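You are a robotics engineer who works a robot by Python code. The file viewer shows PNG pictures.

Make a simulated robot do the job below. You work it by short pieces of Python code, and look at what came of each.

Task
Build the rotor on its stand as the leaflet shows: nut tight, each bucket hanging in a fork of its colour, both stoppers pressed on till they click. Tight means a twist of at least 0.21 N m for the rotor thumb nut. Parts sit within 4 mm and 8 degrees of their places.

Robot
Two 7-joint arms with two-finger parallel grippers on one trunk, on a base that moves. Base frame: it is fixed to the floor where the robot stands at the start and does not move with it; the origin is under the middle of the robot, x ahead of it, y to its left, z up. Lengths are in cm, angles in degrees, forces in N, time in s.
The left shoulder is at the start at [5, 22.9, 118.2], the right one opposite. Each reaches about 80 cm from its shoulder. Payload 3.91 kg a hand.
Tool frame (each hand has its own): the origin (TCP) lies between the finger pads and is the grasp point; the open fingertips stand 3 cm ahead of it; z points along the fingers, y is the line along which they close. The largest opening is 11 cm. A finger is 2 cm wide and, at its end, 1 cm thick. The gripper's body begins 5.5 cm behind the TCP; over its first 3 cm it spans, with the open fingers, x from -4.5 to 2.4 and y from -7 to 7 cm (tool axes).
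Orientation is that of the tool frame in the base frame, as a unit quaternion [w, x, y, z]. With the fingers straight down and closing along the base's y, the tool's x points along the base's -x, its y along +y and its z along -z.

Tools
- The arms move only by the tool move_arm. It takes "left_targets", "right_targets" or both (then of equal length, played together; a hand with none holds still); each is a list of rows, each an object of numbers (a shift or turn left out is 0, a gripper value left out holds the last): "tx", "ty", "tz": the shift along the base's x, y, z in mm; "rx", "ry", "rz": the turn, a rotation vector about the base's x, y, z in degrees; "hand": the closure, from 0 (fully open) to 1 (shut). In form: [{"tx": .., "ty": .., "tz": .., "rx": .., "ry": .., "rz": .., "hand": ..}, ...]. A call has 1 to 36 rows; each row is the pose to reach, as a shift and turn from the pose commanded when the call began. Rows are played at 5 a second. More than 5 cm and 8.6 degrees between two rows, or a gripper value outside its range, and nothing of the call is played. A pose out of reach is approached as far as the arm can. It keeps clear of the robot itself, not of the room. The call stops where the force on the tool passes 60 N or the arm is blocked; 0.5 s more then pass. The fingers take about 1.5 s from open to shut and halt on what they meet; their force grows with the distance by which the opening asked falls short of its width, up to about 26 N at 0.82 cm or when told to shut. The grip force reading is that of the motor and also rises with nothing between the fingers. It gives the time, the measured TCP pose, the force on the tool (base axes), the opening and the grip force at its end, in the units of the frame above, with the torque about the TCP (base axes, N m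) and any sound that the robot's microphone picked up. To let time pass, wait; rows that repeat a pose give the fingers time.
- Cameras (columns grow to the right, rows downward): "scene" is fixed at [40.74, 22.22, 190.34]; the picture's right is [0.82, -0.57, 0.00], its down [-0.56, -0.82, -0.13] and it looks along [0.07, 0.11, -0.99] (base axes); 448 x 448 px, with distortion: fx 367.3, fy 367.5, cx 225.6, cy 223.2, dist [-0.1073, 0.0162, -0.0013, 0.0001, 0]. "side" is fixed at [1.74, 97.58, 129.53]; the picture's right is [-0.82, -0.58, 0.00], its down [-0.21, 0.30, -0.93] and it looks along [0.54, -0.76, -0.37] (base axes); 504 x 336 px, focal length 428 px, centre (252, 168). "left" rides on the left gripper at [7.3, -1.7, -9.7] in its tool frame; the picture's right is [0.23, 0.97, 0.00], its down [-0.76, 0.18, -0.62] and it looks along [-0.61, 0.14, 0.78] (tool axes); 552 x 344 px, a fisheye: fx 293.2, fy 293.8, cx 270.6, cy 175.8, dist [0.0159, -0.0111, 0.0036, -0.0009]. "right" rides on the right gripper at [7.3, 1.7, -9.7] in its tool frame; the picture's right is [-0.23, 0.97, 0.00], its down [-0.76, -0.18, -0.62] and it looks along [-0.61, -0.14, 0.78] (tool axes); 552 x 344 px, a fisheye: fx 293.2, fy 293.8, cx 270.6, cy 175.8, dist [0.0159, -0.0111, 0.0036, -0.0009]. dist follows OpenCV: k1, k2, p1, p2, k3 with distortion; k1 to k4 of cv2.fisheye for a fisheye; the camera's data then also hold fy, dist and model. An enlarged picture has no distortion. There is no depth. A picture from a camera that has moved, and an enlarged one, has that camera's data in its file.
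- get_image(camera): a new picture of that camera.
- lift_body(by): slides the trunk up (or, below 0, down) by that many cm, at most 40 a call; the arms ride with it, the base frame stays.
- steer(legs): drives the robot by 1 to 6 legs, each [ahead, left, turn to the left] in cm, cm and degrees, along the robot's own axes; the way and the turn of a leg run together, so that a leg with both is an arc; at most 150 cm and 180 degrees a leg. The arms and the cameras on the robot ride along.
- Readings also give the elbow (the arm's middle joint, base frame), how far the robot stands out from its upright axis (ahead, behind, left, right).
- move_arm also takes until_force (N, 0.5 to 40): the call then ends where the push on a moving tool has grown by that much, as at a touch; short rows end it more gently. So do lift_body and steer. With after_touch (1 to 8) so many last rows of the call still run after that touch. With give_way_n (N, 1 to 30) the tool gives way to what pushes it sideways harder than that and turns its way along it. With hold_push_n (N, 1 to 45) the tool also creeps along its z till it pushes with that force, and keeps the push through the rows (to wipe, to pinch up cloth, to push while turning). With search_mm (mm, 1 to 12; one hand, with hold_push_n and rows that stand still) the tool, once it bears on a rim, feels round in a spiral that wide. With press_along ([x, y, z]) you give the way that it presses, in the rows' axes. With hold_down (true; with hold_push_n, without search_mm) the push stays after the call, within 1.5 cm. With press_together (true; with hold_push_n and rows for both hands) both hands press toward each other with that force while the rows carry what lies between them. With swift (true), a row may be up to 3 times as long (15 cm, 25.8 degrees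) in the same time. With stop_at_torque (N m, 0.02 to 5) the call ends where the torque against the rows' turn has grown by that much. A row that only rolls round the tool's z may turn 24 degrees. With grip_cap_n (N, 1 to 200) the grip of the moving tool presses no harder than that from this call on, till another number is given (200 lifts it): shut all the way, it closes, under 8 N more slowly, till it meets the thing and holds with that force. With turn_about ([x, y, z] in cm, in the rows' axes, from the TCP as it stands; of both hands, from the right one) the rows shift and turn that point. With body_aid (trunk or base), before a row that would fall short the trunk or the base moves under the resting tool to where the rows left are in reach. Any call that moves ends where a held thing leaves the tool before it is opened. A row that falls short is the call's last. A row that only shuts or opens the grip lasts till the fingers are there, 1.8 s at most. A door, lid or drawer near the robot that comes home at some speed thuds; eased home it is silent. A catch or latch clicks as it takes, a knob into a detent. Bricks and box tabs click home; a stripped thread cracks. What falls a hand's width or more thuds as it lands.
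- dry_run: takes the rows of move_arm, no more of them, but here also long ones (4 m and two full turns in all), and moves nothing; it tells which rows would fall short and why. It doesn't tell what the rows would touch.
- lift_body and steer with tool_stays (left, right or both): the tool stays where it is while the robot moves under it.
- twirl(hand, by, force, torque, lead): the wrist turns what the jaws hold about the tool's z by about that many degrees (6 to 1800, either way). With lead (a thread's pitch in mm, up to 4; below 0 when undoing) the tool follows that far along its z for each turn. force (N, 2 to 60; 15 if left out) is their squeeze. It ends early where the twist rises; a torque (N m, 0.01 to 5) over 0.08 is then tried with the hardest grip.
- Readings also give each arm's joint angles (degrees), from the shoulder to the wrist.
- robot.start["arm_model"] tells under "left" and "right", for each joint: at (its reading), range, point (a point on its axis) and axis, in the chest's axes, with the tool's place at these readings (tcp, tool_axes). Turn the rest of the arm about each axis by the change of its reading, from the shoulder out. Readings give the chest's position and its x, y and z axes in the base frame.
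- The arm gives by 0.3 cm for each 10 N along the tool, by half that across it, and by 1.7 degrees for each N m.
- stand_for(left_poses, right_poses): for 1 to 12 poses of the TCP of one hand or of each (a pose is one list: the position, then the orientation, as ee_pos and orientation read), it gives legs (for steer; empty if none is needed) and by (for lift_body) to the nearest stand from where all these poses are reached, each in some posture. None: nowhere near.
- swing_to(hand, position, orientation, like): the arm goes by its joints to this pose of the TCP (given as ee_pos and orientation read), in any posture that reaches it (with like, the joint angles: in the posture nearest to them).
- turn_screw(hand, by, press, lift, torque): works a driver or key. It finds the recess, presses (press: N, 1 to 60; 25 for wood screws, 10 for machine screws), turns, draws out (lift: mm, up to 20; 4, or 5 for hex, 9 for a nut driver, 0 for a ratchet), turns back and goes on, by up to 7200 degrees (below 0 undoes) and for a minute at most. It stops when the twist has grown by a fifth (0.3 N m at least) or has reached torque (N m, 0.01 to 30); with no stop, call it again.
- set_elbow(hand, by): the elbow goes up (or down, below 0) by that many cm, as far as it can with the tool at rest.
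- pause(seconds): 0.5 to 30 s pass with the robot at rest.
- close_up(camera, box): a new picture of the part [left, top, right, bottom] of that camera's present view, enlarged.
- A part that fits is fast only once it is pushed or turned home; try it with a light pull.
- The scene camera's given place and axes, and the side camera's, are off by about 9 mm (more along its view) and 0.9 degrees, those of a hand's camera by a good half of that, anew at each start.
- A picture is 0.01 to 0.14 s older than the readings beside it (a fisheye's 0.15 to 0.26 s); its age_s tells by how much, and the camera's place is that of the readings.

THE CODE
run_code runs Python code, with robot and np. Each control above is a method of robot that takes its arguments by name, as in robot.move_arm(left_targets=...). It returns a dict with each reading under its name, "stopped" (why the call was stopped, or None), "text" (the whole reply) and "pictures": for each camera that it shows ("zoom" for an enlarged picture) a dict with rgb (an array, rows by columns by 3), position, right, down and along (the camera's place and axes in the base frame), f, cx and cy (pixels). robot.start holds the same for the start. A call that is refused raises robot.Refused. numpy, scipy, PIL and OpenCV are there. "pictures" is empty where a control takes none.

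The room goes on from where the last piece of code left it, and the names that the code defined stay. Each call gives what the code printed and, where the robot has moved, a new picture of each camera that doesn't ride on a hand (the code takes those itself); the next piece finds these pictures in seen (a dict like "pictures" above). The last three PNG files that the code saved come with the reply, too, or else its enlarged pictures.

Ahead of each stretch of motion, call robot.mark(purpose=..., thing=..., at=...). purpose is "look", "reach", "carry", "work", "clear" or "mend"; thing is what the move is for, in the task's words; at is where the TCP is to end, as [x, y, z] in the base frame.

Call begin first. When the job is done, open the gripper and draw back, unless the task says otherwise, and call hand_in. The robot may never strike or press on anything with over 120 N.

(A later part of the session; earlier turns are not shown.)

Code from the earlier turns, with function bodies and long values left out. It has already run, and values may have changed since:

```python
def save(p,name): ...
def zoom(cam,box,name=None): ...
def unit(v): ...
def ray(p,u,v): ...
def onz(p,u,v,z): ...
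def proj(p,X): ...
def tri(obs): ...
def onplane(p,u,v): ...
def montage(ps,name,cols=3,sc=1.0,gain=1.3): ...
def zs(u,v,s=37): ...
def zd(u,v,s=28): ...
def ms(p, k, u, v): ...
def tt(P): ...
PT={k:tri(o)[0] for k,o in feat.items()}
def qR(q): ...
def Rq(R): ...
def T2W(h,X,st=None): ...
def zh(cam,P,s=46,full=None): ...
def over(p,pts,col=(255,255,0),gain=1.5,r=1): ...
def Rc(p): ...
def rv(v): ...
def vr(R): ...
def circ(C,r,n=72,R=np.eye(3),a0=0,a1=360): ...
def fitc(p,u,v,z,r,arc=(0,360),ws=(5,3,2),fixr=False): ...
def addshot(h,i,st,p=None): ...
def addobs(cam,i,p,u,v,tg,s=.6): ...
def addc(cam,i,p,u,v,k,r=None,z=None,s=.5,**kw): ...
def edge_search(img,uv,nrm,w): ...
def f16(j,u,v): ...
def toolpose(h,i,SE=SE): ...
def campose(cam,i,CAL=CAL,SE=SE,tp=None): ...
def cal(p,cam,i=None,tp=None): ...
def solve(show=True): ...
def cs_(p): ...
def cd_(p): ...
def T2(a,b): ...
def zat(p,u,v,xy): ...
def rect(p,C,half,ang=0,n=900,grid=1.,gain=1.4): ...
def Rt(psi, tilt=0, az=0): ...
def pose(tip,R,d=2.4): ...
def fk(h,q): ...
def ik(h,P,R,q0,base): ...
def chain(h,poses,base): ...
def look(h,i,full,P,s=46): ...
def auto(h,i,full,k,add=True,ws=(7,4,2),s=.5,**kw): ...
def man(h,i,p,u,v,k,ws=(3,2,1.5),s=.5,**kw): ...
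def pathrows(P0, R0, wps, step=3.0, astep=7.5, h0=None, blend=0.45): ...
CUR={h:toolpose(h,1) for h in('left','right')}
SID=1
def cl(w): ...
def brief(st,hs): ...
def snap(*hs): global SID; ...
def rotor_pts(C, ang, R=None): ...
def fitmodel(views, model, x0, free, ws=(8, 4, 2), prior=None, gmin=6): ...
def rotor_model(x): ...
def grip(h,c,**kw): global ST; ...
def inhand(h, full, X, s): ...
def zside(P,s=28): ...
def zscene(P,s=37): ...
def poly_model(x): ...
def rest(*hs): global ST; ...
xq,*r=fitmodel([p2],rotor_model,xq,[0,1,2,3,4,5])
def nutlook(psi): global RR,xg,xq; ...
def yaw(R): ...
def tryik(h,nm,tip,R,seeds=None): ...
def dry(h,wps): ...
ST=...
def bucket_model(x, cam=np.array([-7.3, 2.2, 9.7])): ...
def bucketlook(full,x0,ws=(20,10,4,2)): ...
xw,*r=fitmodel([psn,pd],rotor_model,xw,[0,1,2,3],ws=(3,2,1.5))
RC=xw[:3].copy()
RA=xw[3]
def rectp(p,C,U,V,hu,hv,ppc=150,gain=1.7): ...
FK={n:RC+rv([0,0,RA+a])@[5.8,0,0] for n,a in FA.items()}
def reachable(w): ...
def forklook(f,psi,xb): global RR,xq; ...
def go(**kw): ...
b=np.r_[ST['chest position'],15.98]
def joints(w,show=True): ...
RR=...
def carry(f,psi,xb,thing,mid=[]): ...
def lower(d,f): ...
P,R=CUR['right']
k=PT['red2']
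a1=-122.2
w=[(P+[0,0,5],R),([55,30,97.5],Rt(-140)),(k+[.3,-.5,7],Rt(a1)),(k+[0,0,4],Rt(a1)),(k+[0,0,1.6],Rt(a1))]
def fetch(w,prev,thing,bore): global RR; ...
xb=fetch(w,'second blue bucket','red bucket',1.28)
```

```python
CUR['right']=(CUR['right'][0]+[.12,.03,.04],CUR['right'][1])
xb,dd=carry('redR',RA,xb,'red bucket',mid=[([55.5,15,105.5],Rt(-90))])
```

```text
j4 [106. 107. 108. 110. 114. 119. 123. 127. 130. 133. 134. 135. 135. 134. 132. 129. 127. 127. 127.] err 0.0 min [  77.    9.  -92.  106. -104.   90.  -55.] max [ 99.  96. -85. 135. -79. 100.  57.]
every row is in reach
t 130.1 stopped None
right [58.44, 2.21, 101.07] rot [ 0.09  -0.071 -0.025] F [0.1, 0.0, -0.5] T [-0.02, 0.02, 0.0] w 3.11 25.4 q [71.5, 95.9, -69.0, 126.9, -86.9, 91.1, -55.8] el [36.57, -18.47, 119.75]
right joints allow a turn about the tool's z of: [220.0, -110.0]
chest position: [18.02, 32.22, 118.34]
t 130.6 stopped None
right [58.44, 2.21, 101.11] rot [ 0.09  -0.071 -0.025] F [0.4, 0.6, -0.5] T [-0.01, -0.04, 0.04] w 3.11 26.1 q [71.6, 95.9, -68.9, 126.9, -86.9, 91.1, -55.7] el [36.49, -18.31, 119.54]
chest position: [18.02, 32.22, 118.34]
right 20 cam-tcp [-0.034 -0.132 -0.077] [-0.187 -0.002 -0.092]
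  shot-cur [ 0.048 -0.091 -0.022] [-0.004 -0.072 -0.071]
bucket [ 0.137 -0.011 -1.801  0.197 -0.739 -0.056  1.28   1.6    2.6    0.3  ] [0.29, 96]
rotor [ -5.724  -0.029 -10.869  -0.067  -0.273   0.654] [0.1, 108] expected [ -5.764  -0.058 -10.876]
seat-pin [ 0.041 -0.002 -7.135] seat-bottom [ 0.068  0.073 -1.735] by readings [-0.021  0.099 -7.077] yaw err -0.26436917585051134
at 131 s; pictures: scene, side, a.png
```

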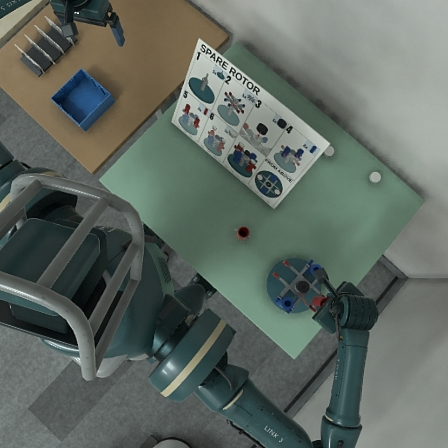

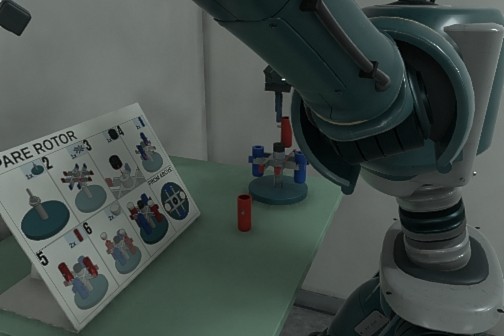

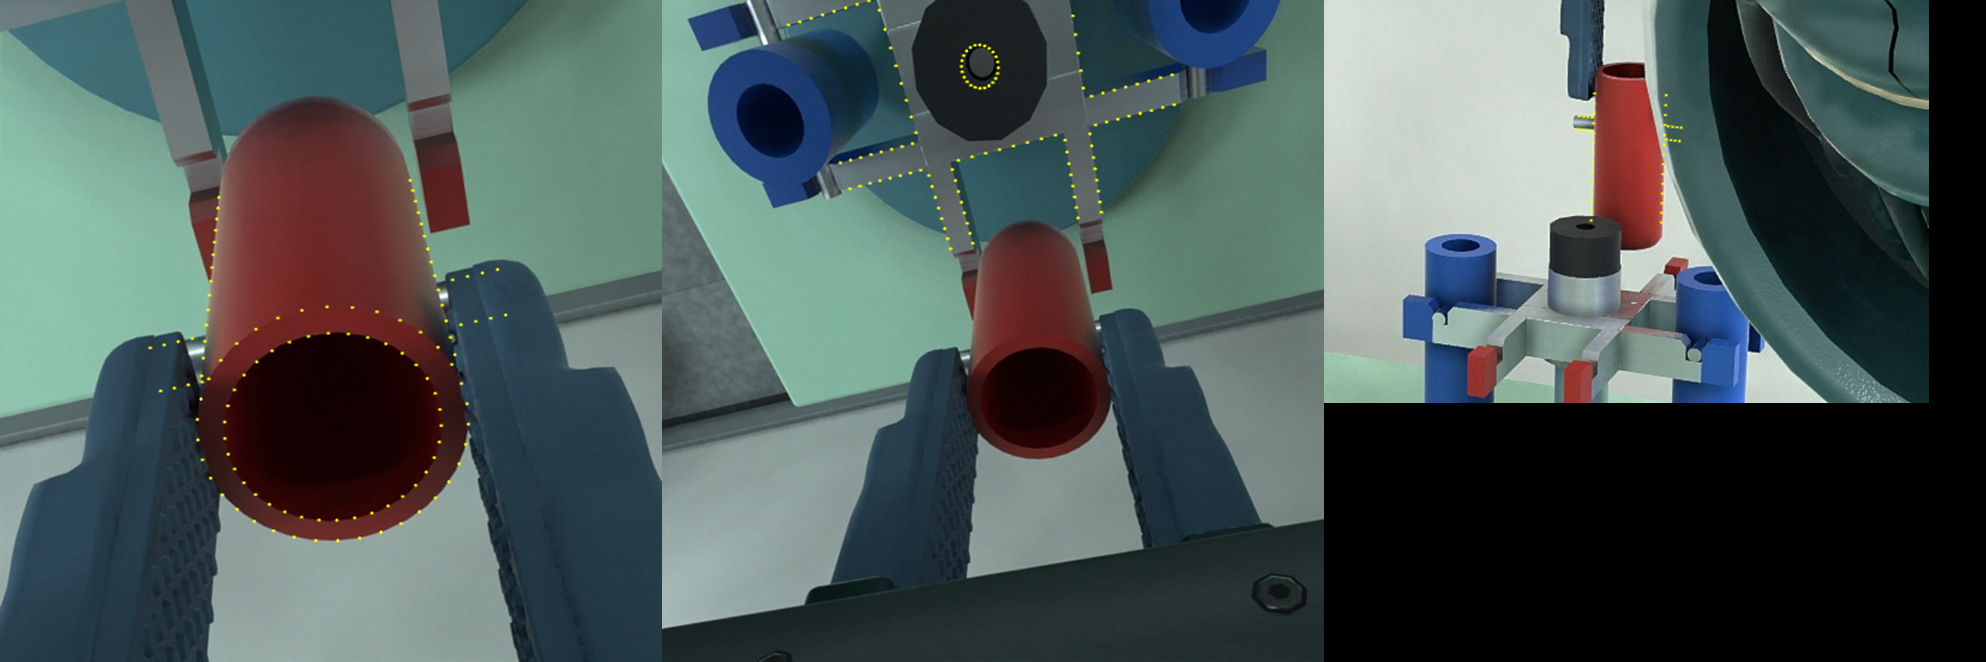

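```python
lower([.05,.05,-7.12],'redR')
P,R=CUR['right'];k=PT['red1'];a1=-150.7
w=[(P+[0,0,6.5],R),([55.8,14,100],Rt(-105)),(k+[.1,-.5,9],Rt(a1+4)),(k+[0,0,4.5],Rt(a1)),(k+[0,0,1.55],Rt(a1))]
joints(w);reachable(w)
p2=inhand('right',RR,[-4,0,-3.7],125);xq[:3]=[-5.7,0,-3.75]
print(fitmodel([p2],rotor_model,xq,[0,1,2,3,4,5],ws=(8,4,2)))
```

```text
t 133.9 stopped None
right [58.35, 2.24, 94.03] rot [ 0.179 -0.143 -0.025] F [0.3, -0.2, 1.1] T [-0.01, -0.05, 0.02] w 3.11 26.1 q [63.5, 94.7, -76.0, 126.2, -95.8, 78.7, -54.8] el [37.2, -18.12, 118.97]
right joints allow a turn about the tool's z of: [220.0, -110.0]
chest position: [18.01, 32.22, 118.34]
right 21 cam-tcp [ 0.065  0.004 -0.132] [-0.244  0.023 -0.002]
  shot-cur [-0.042 -0.043  0.071] [ 0.058 -0.131 -0.026]
j4 [127. 127. 129. 132. 134. 135. 136. 136. 135. 134. 132. 130. 129. 128. 127.] err 0.0 min [  65.   43.  -89.  127. -110.   82.  -55.] max [ 76.  96. -68. 136. -88.  97.  71.]
every row is in reach
(array([-5.616,  0.012, -4.081, -0.057, -0.379,  0.675,  1.75 ,  2.504,  3.6  ,  0.426]), 0.12, 100)
at 134 s; pictures: scene, side, a.png
```

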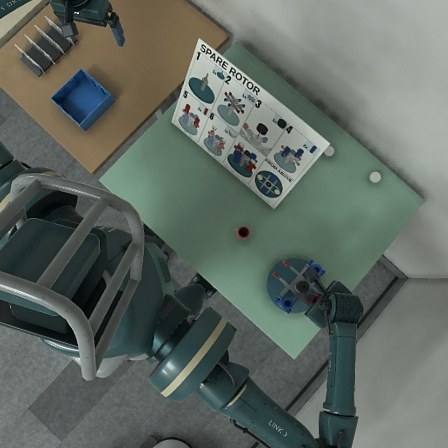

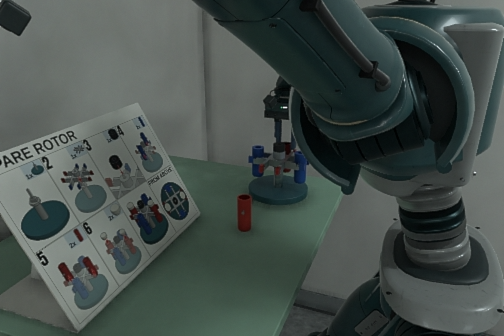

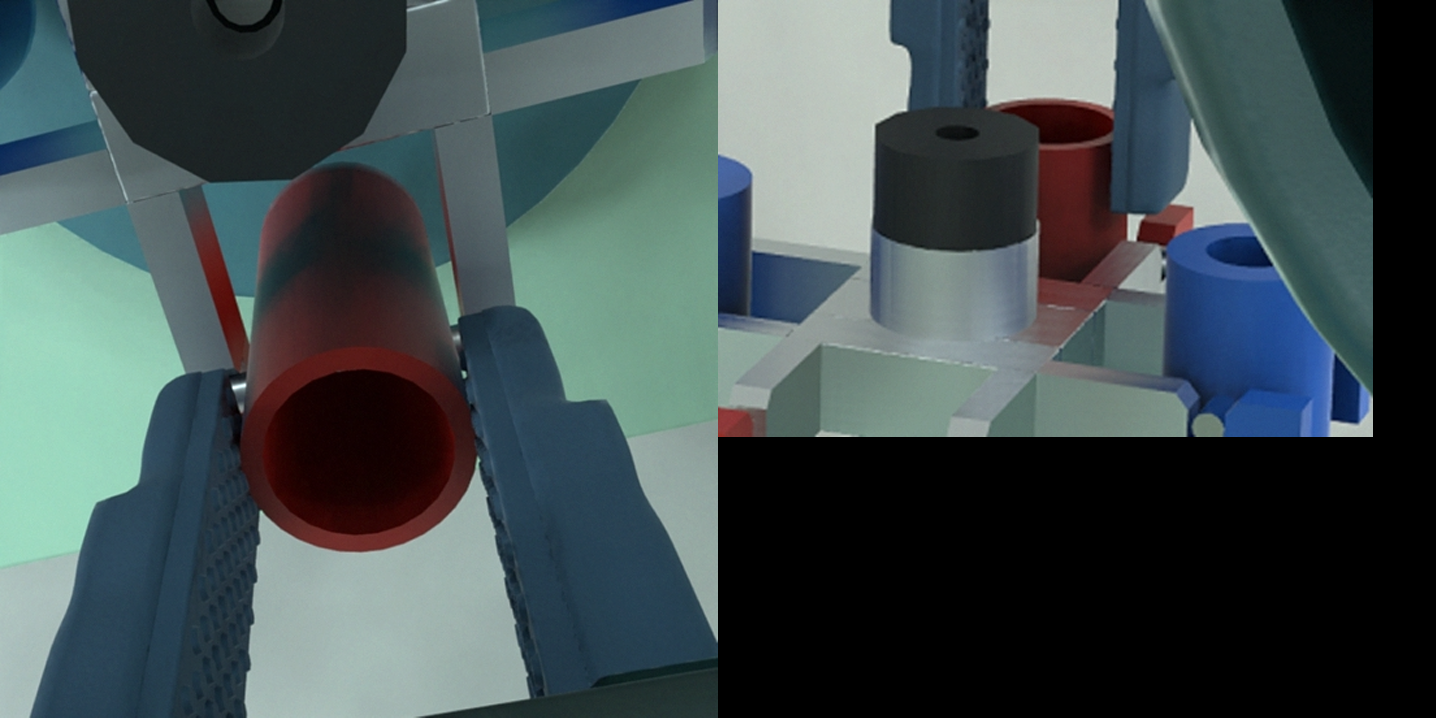

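```python
xb=fetch(w,'red bucket','second red bucket',1.28)
assert 2.9<ST['right_grip_width']<3.3 and abs(xb[0])<.4 and abs(xb[2]+1.6)<.35 and np.abs(xb[3:6]).max()<3
xb,dd=carry('redL',RA,xb,'second red bucket')
```

```text
t 134.4 stopped None
right [58.41, 2.3, 93.95] rot [-0.501  0.106 -0.025] F [0.5, 0.6, 0.4] T [0.02, -0.02, 0.01] w 5.03 0.1 q [63.4, 94.3, -76.0, 126.1, -96.1, 79.2, -54.4] el [37.79, -18.29, 118.83]
right joints allow a turn about the tool's z of: [220.0, -110.0]
chest position: [18.01, 32.22, 118.34]
t 138.0 stopped None
right [52.95, 28.38, 89.46] rot [-0.029  0.111  0.135] F [0.2, 0.2, -1.0] T [0.01, 0.01, -0.01] w 5.03 0.1 q [66.8, 43.7, -86.0, 127.2, -110.5, 90.4, 69.4] el [55.72, -1.62, 108.93]
right joints allow a turn about the tool's z of: [110.0, -240.0]
chest position: [18.01, 32.14, 118.19]
t 138.8 stopped None
right [53.0, 28.34, 89.47] rot [0.111 0.029 0.135] F [-0.3, 0.1, -0.1] T [-0.01, 0.0, -0.04] w 3.11 26.1 q [66.8, 43.8, -85.9, 127.2, -110.5, 90.3, 69.2] el [55.72, -1.62, 108.93]
right joints allow a turn about the tool's z of: [110.0, -240.0]
chest position: [18.0, 32.14, 118.19]
right 22 cam-tcp [-0.099  0.034 -0.051] [-0.08   0.055 -0.048]
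  shot-cur [-0.054 -0.196 -0.004] [0.071 0.057 0.111]
bucket [-0.135 -0.015 -1.63  -0.961 -0.429  0.113  1.28   1.6    2.6    0.3  ] [0.29, 98]
j4 [128. 130. 130. 131. 132. 133. 133. 134. 135. 135. 135. 135. 135. 135. 135. 136.] err 0.0 min [  69.   43.  -86.  128. -108.   92.  -30.] max [ 94.  78. -80. 136. -81.  98.  72.]
every row is in reach
t 142.5 stopped None
right [55.88, 13.29, 100.96] rot [-0.217  0.465 -0.347] F [-0.2, -0.4, -0.3] T [-0.01, -0.04, 0.01] w 3.1 26.0 q [72.4, 76.8, -67.6, 135.0, -88.8, 96.8, -29.3] el [45.75, -14.54, 116.29]
right joints allow a turn about the tool's z of: [200.0, -140.0]
chest position: [18.02, 32.23, 118.48]
t 143.0 stopped None
right [55.89, 13.27, 100.98] rot [-0.306  0.536 -0.025] F [0.0, 0.5, -0.7] T [0.0, -0.02, 0.02] w 3.1 25.9 q [72.4, 76.9, -67.5, 135.0, -88.6, 96.9, -29.8] el [45.75, -14.54, 116.29]
chest position: [18.02, 32.23, 118.48]
right 23 cam-tcp [-0.032 -0.026 -0.216] [ 0.128 -0.201  0.073]
  shot-cur [ 0.063 -0.009 -0.052] [-0.242  0.435  0.012]
bucket [-0.144 -0.013 -1.614 -1.203 -0.416  0.038  1.28   1.6    2.6    0.3  ] [0.27, 97]
rotor [  5.662  -0.032 -10.843  -0.24   -0.133   0.836] [0.16, 95] expected [  5.616   0.015 -10.692]
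seat-pin [ 0.062 -0.092 -7.144] seat-bottom [ 0.071 -0.013 -1.744] by readings [-0.012  0.021 -7.065] yaw err 0.9625047060868184
at 143 s; pictures: scene, side, a.png
```

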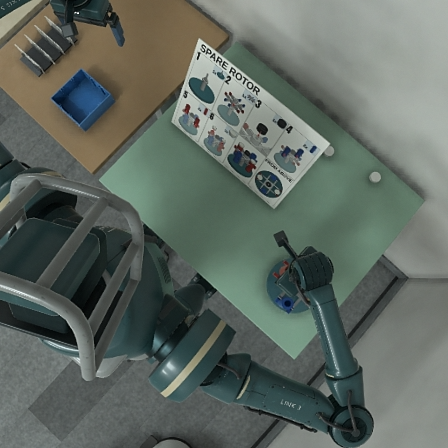

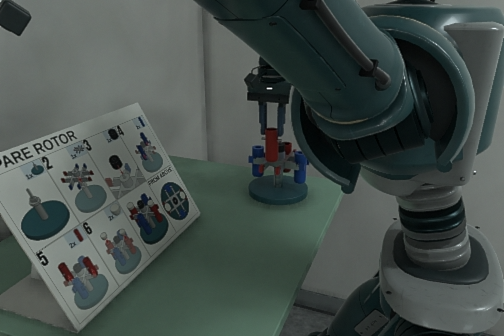

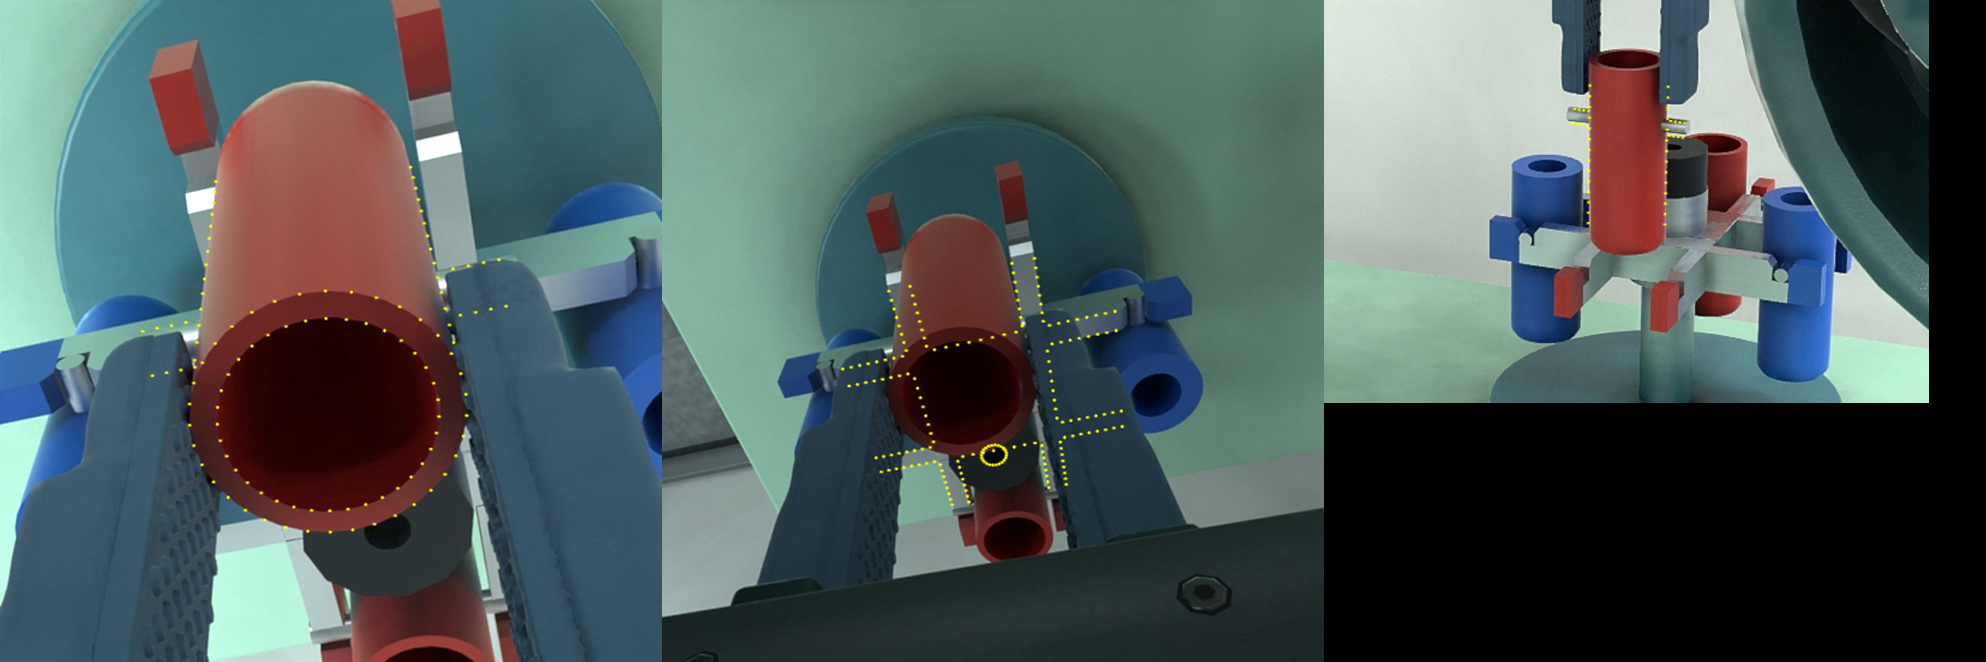

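```python
lower([.04,-.04,-7.1],'redL')
def spose(k,tilt,az,back=0,up=0):
    R=Rt(az-180,tilt,az);return (PT[k]+[0,0,-1.08+up]-R@[-.97,0,3+back],R)
def wristpath(w):
    q=np.array(ST['right_joint angles']);P0,R0_=CUR['right']
    for r in pathrows(P0,R0_,w,3.5,7.5)[::2]:
        P=P0+np.array([r['tx'],r['ty'],r['tz']])/10;R=rv([r['rx'],r['ry'],r['rz']])@R0_
        q,e,el,wr=ik('right',P,R,q,b);print(tt(P).round(),q.round(),round(e,2),'el',tt(el).round(),'wr',tt(wr).round(),'leaflet',clear(P,R,el))
LA=np.array([69.9,13.3,80.3]);LB=np.array([85.7,13.3,106.2])
def dleaf(X):
    X=np.array([tt(x) for x in X]);u=unit(LB-LA);s=np.clip((X-LA)@u,0,np.linalg.norm(LB-LA));Q=LA+s[:,None]*u;Q[:,1]=np.clip(X[:,1],13.3,55.5);return np.linalg.norm(X-Q,axis=1)
def clear(P,R,el):
    S=[([x,y,z],0) for x in(-2.5,2.5) for y in(-7,-3.5,0,3.5,7) for z in(-5.5,-8,-11)]+[([8.3,1.9,-11],2.8),([0,0,-19],7),([0,0,-14],5.5),([0,0,1],3.5)]
    X=[P+R@np.array(s) for s,_ in S];r=[a for _,a in S];wr=P+R@[0,0,-19]
    X+=[wr+(el-wr)*a for a in(.2,.4,.6,.8,1)];r+=[5,5,5,6,7]
    return round(float((dleaf(X)-r).min()),1)
P,R=CUR['right']
w=[(P+[0,0,6],R),([70,11,99.5],Rt(-125,12,10)),spose('st2',38,10,7,3),spose('st2',38,10,2.5,.5)]
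wristpath(w+[spose('st2',38,10)]);reachable(w+[spose('st2',38,10)])
```

```text
t 146.4 stopped None
right [55.88, 13.17, 93.86] rot [-0.127  0.393  0.136] F [0.0, 1.1, 0.9] T [0.07, -0.03, 0.04] w 3.1 25.2 q [62.7, 76.9, -73.6, 134.0, -101.1, 87.0, -30.8] el [45.11, -14.47, 115.14]
right joints allow a turn about the tool's z of: [200.0, -140.0]
chest position: [18.01, 32.26, 118.48]
right 24 cam-tcp [-0.014 -0.028 -0.16 ] [ 0.05  -0.018  0.02 ]
  shot-cur [ 0.021 -0.071  0.036] [-0.102  0.384  0.146]
[57. -0. 95.] [ 65.  77. -72. 135. -98.  89. -30.] 0.0 el [ 40. -25. 115.] wr [ 57.  -0. 114.] leaflet 19.1
[ 59.  -1. 100.] [ 71.  77. -68. 133. -92.  94. -27.] 0.0 el [ 41. -25. 116.] wr [ 58.  -1. 119.] leaflet 20.3
[ 63.  -3. 100.] [ 71.  77. -68. 127. -95.  91. -19.] 0.0 el [ 41. -25. 116.] wr [ 61.  -3. 119.] leaflet 18.2
[67. -4. 99.] [ 71.  75. -68. 120. -99.  89. -10.] 0.0 el [ 42. -25. 116.] wr [ 64.  -4. 118.] leaflet 16.3
[72. -5. 99.] [  70.   71.  -69.  112. -103.   84.   -0.] 0.0 el [ 44. -24. 115.] wr [ 67.  -5. 117.] leaflet 15.0
[77. -5. 97.] [  69.   65.  -69.  103. -109.   78.   10.] 0.0 el [ 46. -22. 114.] wr [ 71.  -5. 115.] leaflet 13.6
[83. -4. 95.] [  67.   57.  -69.   92. -117.   70.   20.] 0.0 el [ 49. -20. 112.] wr [ 75.  -5. 112.] leaflet 10.4
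[90. -4. 93.] [  66.   48.  -68.   79. -125.   61.   30.] 0.0 el [ 52. -17. 110.] wr [ 79.  -3. 109.] leaflet 9.7
[95. -3. 90.] [  65.   38.  -69.   62. -130.   52.   35.] 0.0 el [ 55. -13. 108.] wr [ 83.  -3. 105.] leaflet 8.9
[98. -3. 85.] [  64.   29.  -69.   42. -127.   42.   26.] 0.0 el [ 57.  -8. 106.] wr [ 86.  -3. 100.] leaflet 9.4
every row is in reach
at 146 s; pictures: scene, side, a.png
```

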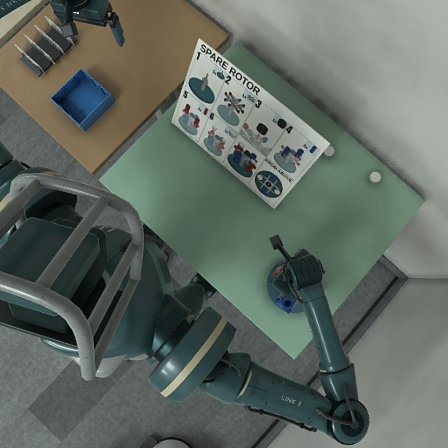

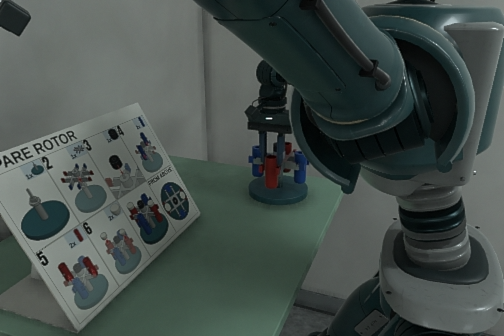

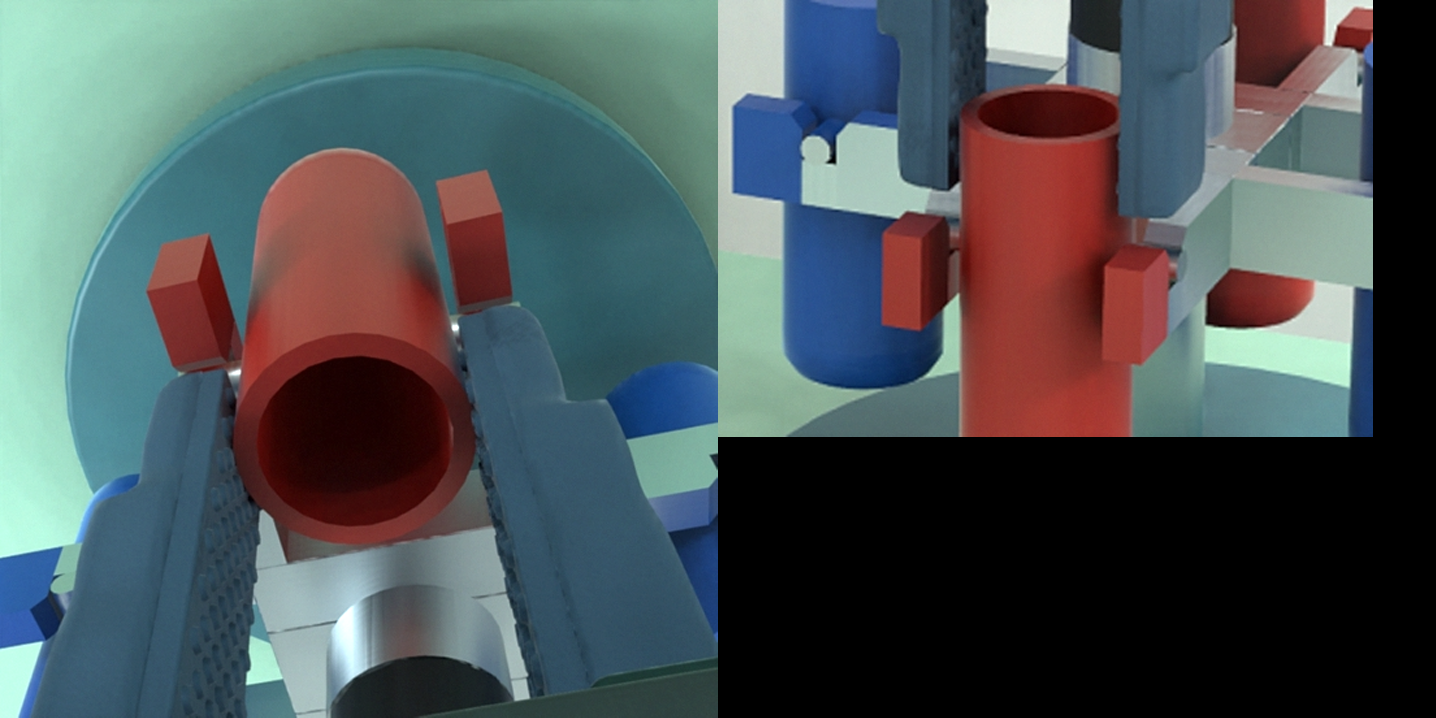

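```python
robot.mark(purpose='clear',thing='second red bucket',at=[float(a) for a in w[0][0]])
grip('right',cl(5))
robot.mark(purpose='reach',thing='stopper',at=[float(a) for a in spose('st2',38,10)[0]])
go(right=w,step=3.5)
RR=rest('right')
def stlook(k):
    p=look('right',SID,RR,PT[k],55);c,x,e=fitc(p,*proj(p,PT[k])[0],PT[k][2]-.05,1.6,ws=(20,8,3,2));print(k,x,e,'d',x[:2]-PT[k][:2])
    return p,x
p,xs_=stlook('st2')
pd=zside(RC,26)
montage([over(p,circ([*xs_[:2],PT['st2'][2]-.05],xs_[2],24),gain=1.1),RR,pd,zscene(RC)],'a.png',cols=2,sc=1.4)
```

```text
t 146.9 stopped None
right [55.87, 13.11, 93.87] rot [-0.127  0.394  0.065] F [-0.5, -0.4, 0.5] T [0.02, -0.04, 0.0] w 5.01 0.1 q [62.7, 77.0, -73.6, 134.1, -101.1, 86.9, -30.6] el [45.11, -14.47, 115.14]
right joints allow a turn about the tool's z of: [200.0, -140.0]
chest position: [18.02, 32.23, 118.48]
t 151.2 stopped None
right [94.61, 19.36, 86.03] rot [0.141 0.16  0.128] F [0.5, 0.3, -0.8] T [0.0, 0.04, 0.04] w 5.01 0.1 q [63.5, 32.3, -68.5, 49.4, -128.3, 45.8, 28.5] el [56.84, 3.8, 106.85]
right joints allow a turn about the tool's z of: [160.0, -210.0]
chest position: [17.97, 32.27, 118.22]
t 151.7 stopped None
right [94.6, 19.39, 86.05] rot [0.141 0.16  0.128] F [-0.1, 0.0, 0.5] T [0.04, -0.03, 0.01] w 5.01 0.2 q [63.5, 32.4, -68.5, 49.5, -128.3, 45.8, 28.6] el [56.84, 3.8, 106.85]
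chest position: [17.96, 32.27, 118.22]
right 25 cam-tcp [0.044 0.035 0.064] [-0.08   0.039  0.036]
  shot-cur [ 0.032 -0.161 -0.053] [0.101 0.179 0.146]
st2 [97.23  20.024  1.648] 0.2863846781306885 d [0.058 0.001]
at 152 s; pictures: scene, side, a.png
```

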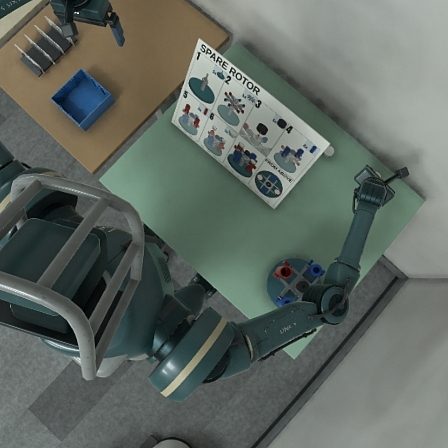

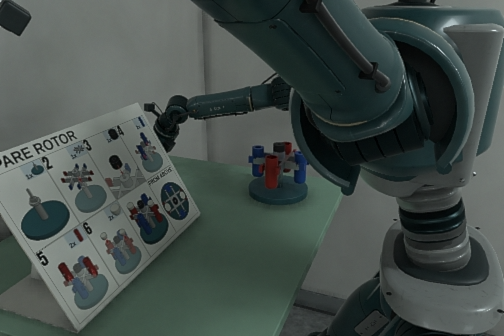

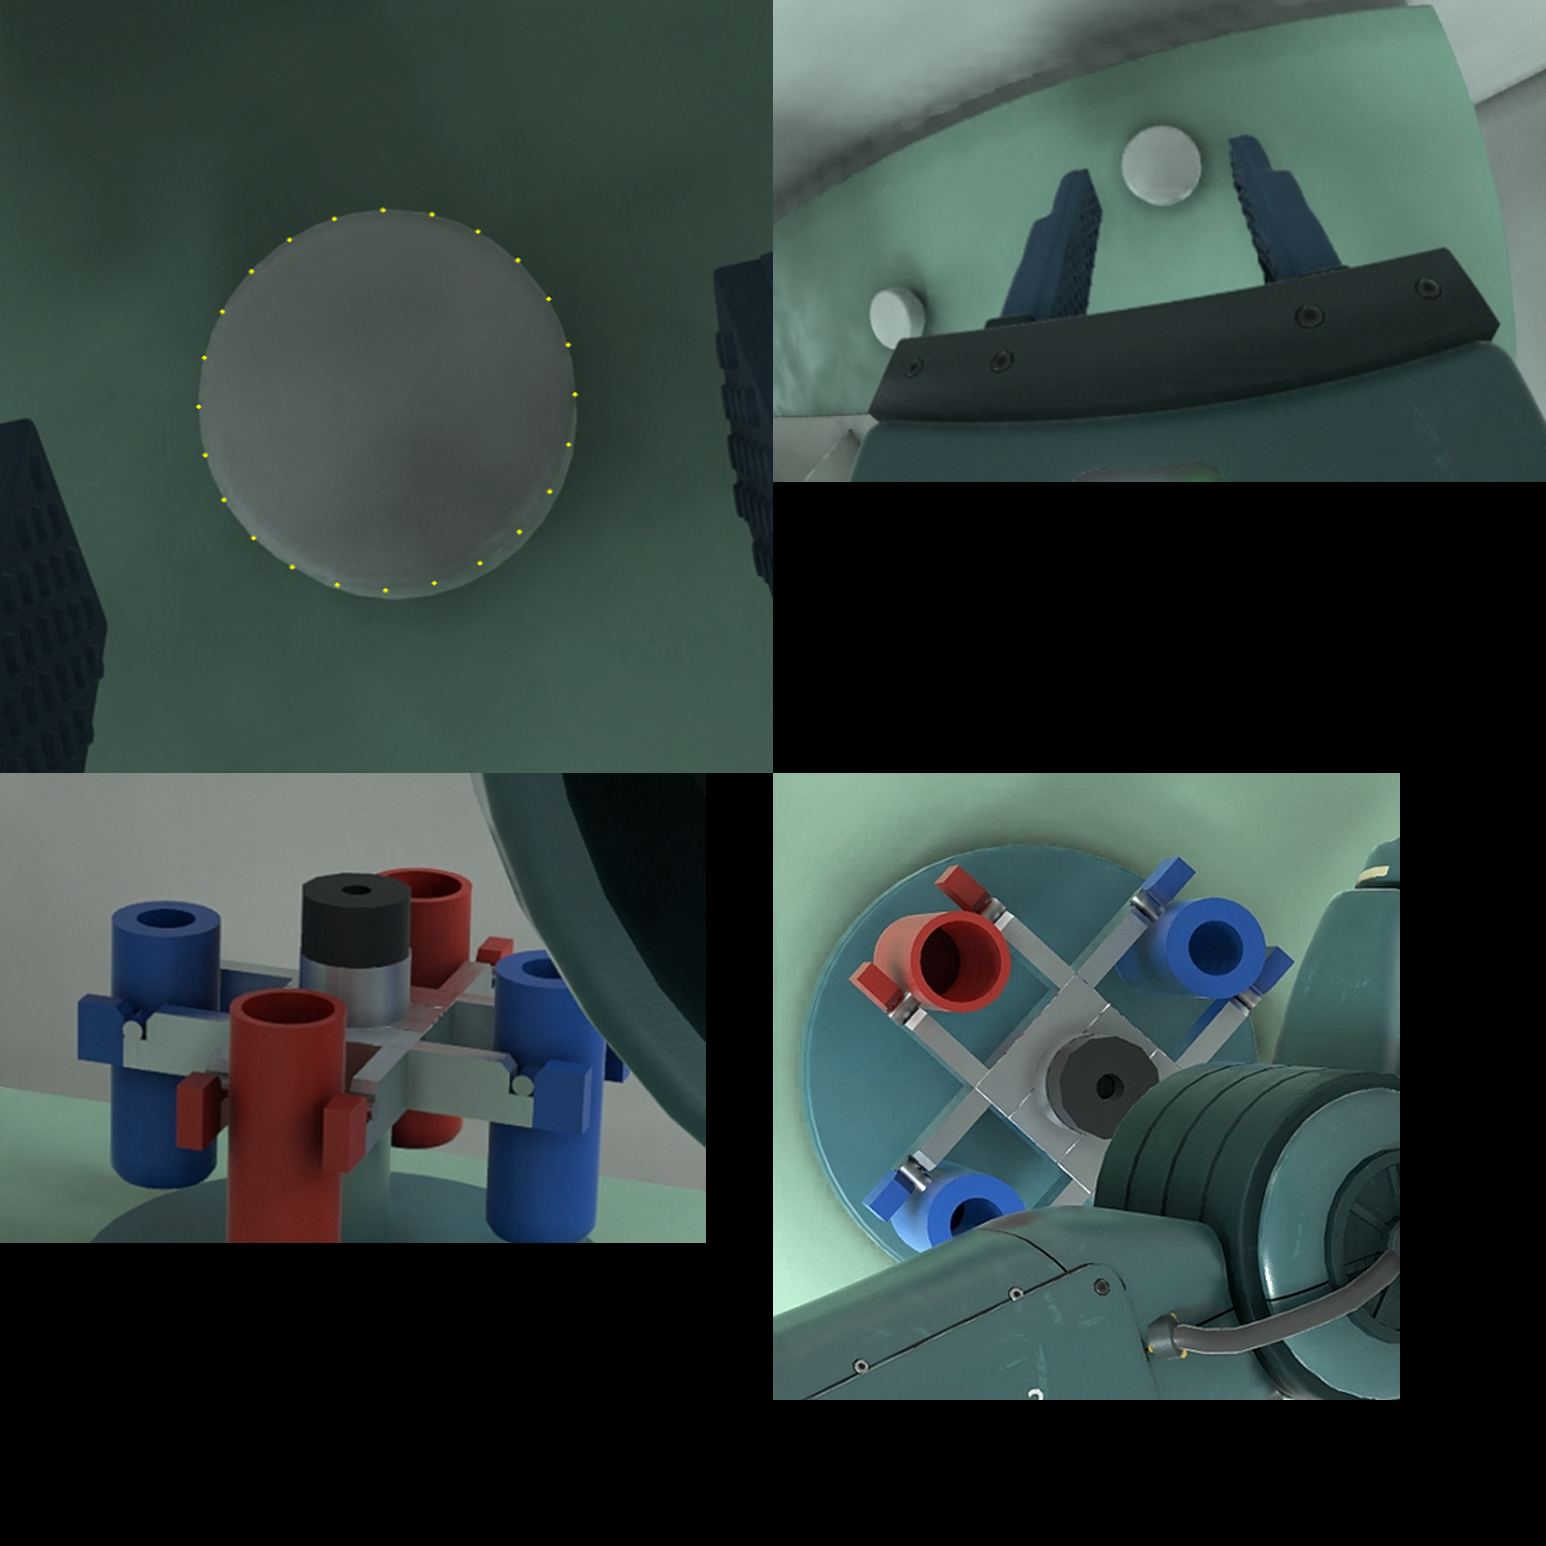

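```python
CUR['right']=toolpose('right',SID);PT['st2'][:2]=xs_[:2]
p1,x1_=stlook('st1');F=cal(RR,'right',SID)
pr=cal(zoom('right',[0,244,100,344]),'right',SID)
print('rib foot',tt(onz(F,57,307,80.2)),'plate edge',tt(onz(F,5,298,80.1)),tt(onz(F,65,296,80.1)))
top=np.r_[x1_[:2],PT['st1'][2]]
montage([over(p1,np.vstack([circ(top-[0,0,.05],1.64,24),circ(top-[0,0,1.2],1.64,24)]),gain=1.1),pr],'a.png',cols=2,sc=1.4)
```

```text
st1 [89.913 34.839  1.645] 0.4120323146008522 d [0.071 0.073]
rib foot [88.627 21.639 80.2  ] plate edge [89.461 33.359 80.1  ] [89.747 19.71  80.1  ]
at 152 s; pictures: a.png
```

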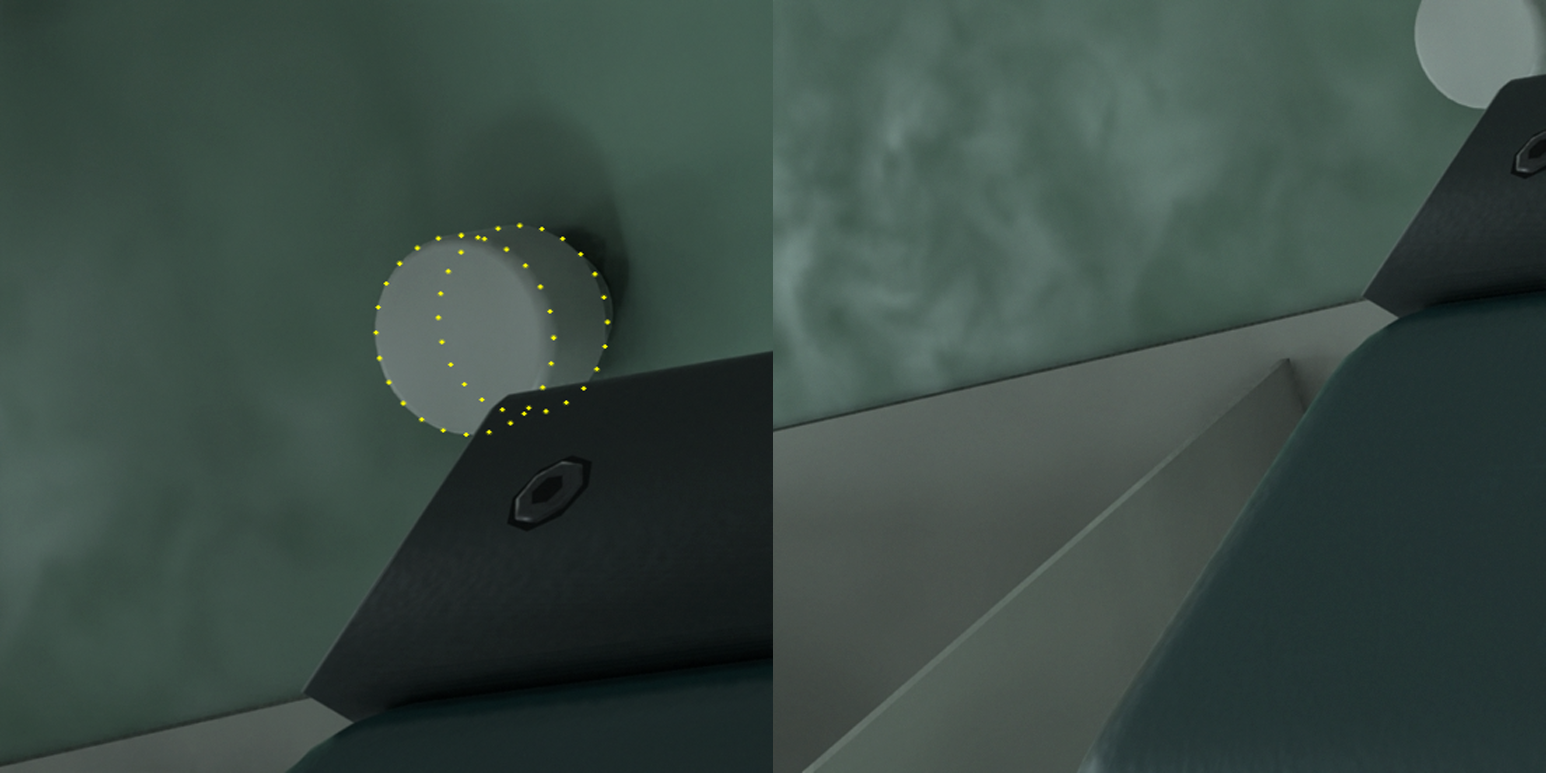

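```python
PT['st1'][:2]=(PT['st1'][:2]+x1_[:2])/2
go(right=[spose('st2',38,10,0,-.08)],step=1.5)
grip('right',1.);RR=snap('right')
p,xs_=stlook('st2')
P,R=toolpose('right',SID);sT=R.T@(np.r_[xs_[:2],PT['st2'][2]]-P);uT=R.T@[0,0,1];print('stopper top in tool',sT,uT)
def onb(f,tilt,az,up): R=Rt(az-180,tilt,az);return (FK[f]+[0,0,2+1.2+up]-R@sT,R)
P,R=CUR['right']
w=[(P+[-2,-.5,7],R),([74,6,101],Rt(-125,38,55)),onb('redR',38,103,5),onb('redR',38,103,1.8)]
wristpath(w);reachable(w+[onb('redR',38,103,-.5)])
montage([over(p,circ([*xs_[:2],PT['st2'][2]-.05],xs_[2],24),gain=1.1)],'a.png',cols=1,sc=1.2)
```

```text
t 152.7 stopped None
right [96.21, 19.98, 83.65] rot [0.103 0.157 0.236] F [0.4, -1.1, 0.0] T [0.02, -0.01, 0.0] w 5.01 0.0 q [64.0, 25.1, -67.8, 35.1, -124.7, 40.5, 20.7] el [57.43, 7.75, 106.37]
right joints allow a turn about the tool's z of: [160.0, -200.0]
chest position: [17.97, 32.28, 118.22]
t 153.5 stopped None
right [96.25, 20.13, 83.65] rot [-0.109  0.138 -0.2  ] F [1.4, -0.3, 0.8] T [0.03, -0.01, -0.03] w 3.11 26.2 q [63.9, 25.2, -68.1, 35.5, -125.7, 40.5, 22.1] el [57.5, 7.84, 106.23]
right joints allow a turn about the tool's z of: [160.0, -200.0]
chest position: [17.96, 32.27, 118.22]
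right 26 cam-tcp [-0.055 -0.242 -0.171] [-0.01  -0.069 -0.081]
  shot-cur [ 0.059  0.172 -0.021] [-0.114  0.104 -0.24 ]
st2 [97.285 20.19   1.644] 0.6211451205293921 d [0.055 0.166]
stopper top in tool [-0.242 -0.002  2.067] [ 0.614  0.002 -0.789]
[98. -4. 85.] [  64.   29.  -69.   43. -127.   43.   26.] 0.0 el [ 57.  -8. 107.] wr [ 86.  -3. 100.] leaflet 9.4
[95. -4. 91.] [  66.   40.  -69.   63. -127.   52.   30.] 0.0 el [ 55. -13. 109.] wr [ 83.  -4. 106.] leaflet 10.2
[89. -6. 94.] [  63.   55.  -67.   80. -117.   52.   20.] 0.0 el [ 50. -19. 110.] wr [ 78.  -8. 109.] leaflet 13.0
[83. -8. 96.] [  61.   68.  -65.   92. -103.   51.    4.] 0.0 el [ 44. -23. 112.] wr [ 72. -12. 111.] leaflet 15.7
[ 78. -10.  99.] [ 59.  79. -63.  99. -86.  51. -16.] 0.0 el [ 39. -25. 115.] wr [ 68. -16. 114.] leaflet 19.6
[ 72. -11. 100.] [ 58.  89. -63. 103. -70.  53. -38.] 0.0 el [ 35. -26. 118.] wr [ 64. -20. 115.] leaflet 21.9
[ 67. -12. 101.] [ 58.  95. -66. 105. -57.  59. -59.] 0.0 el [ 32. -27. 120.] wr [ 61. -22. 116.] leaflet 24.3
[ 62. -13. 100.] [ 59. 100. -68. 106. -50.  67. -76.] 0.0 el [ 30. -27. 121.] wr [ 59. -24. 115.] leaflet 26.6
[ 58. -13. 100.] [ 59. 104. -71. 108. -48.  74. -91.] 0.0 el [ 28. -26. 122.] wr [ 57. -25. 115.] leaflet 29.1
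[ 57. -13.  97.] [ 57. 102. -75. 107. -48.  71. -95.] 0.0 el [ 29. -26. 121.] wr [ 57. -25. 112.] leaflet 28.4
every row is in reach
at 154 s; pictures: scene, side, a.png
```

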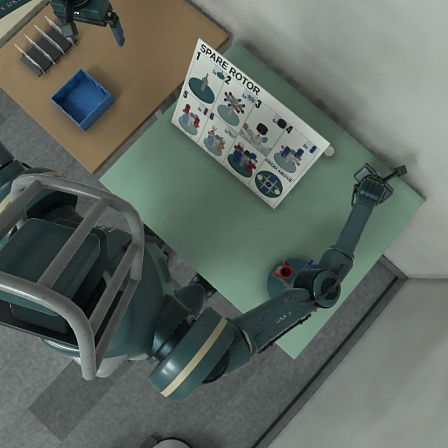

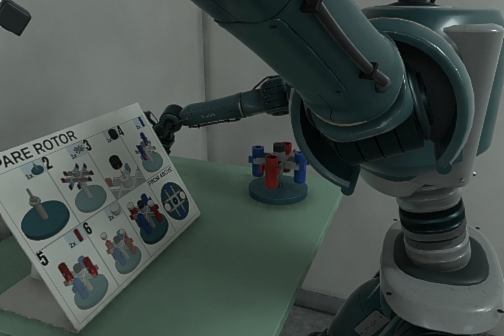

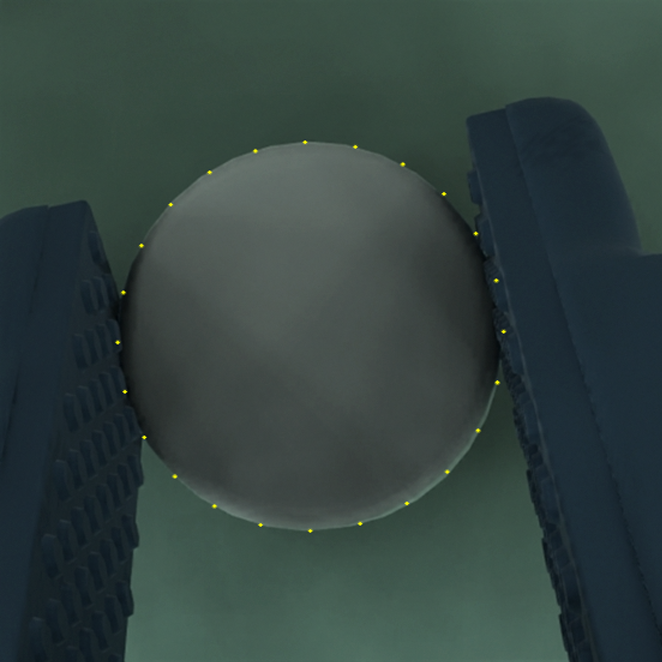

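```python
robot.mark(purpose='carry',thing='stopper',at=[float(a) for a in onb('redR',38,103,0)[0]])
pg=p
go(right=w,step=3.5)
def caplook(f,pause=True):
    global RR
    RR=rest('right') if pause else snap('right')
    P,R=toolpose('right',SID);top=P+R@sT
    p=look('right',SID,RR,top,55);c,x,e=fitc(p,*proj(p,top)[0],top[2]-.05,1.64,ws=(8,3,2));print('stopper',x,top,round(e,2))
    p2=look('right',SID,RR,(RC+FK[f])/2,135)
    xq,*r=fitmodel([p2],rotor_model,xw,[0,1,3],ws=(8,4));xq,*r=fitmodel([p2],rotor_model,xq,[0,1,2,3],ws=(3,2));print('rotor',xq[:4],r,'d',xq[:3]-RC)
    m=FK[f]+xq[:3]-RC+[0,0,2];print('mouth - head bottom',m-np.r_[x[:2],top[2]-1.2])
    pd=zside(FK[f]+[0,0,3],18)
    montage([over(p,circ(m,1.6,24),gain=1.4),over(p2,rotor_model(xq)[0],r=.7),over(pd,np.vstack([circ(FK[f]+[0,0,2],1.6,16),circ(np.r_[x[:2],top[2]]-xq[:3]+RC,1.62,16)]),r=.6,gain=2)],'a.png',sc=1.2,gain=1)
    return p,p2,pd
p,p2,pd=caplook('redR')
```

```text
t 157.8 stopped None
right [58.55, 1.12, 96.96] rot [ 0.     0.261 -0.289] F [0.9, -0.7, 0.3] T [0.0, 0.0, -0.02] w 3.11 25.5 q [55.6, 102.3, -73.8, 107.1, -47.9, 70.2, -95.1] el [34.04, -19.16, 121.58]
right joints allow a turn about the tool's z of: [330.0, -80.0]
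chest position: [17.97, 32.27, 118.43]
t 158.3 stopped None
right [58.65, 1.18, 97.07] rot [ 0.     0.261 -0.289] F [0.0, -0.9, -0.4] T [-0.02, -0.03, 0.01] w 3.11 25.5 q [55.6, 102.5, -73.7, 107.3, -47.9, 70.2, -95.0] el [34.06, -18.75, 121.56]
chest position: [17.97, 32.27, 118.43]
right 27 cam-tcp [-0.109 -0.106 -0.281] [ 0.011 -0.016 -0.044]
  shot-cur [-0.045  0.084 -0.042] [ 0.006  0.253 -0.311]
stopper [58.351  2.17   1.646] [58.349  2.182 95.152] 0.56
rotor [ 57.141   7.812  90.087 -76.994] [0.15, 162] d [ 0.06   0.066 -0.106]
mouth - head bottom [ 0.104 -0.007 -1.865]
at 158 s; pictures: scene, side, a.png
```

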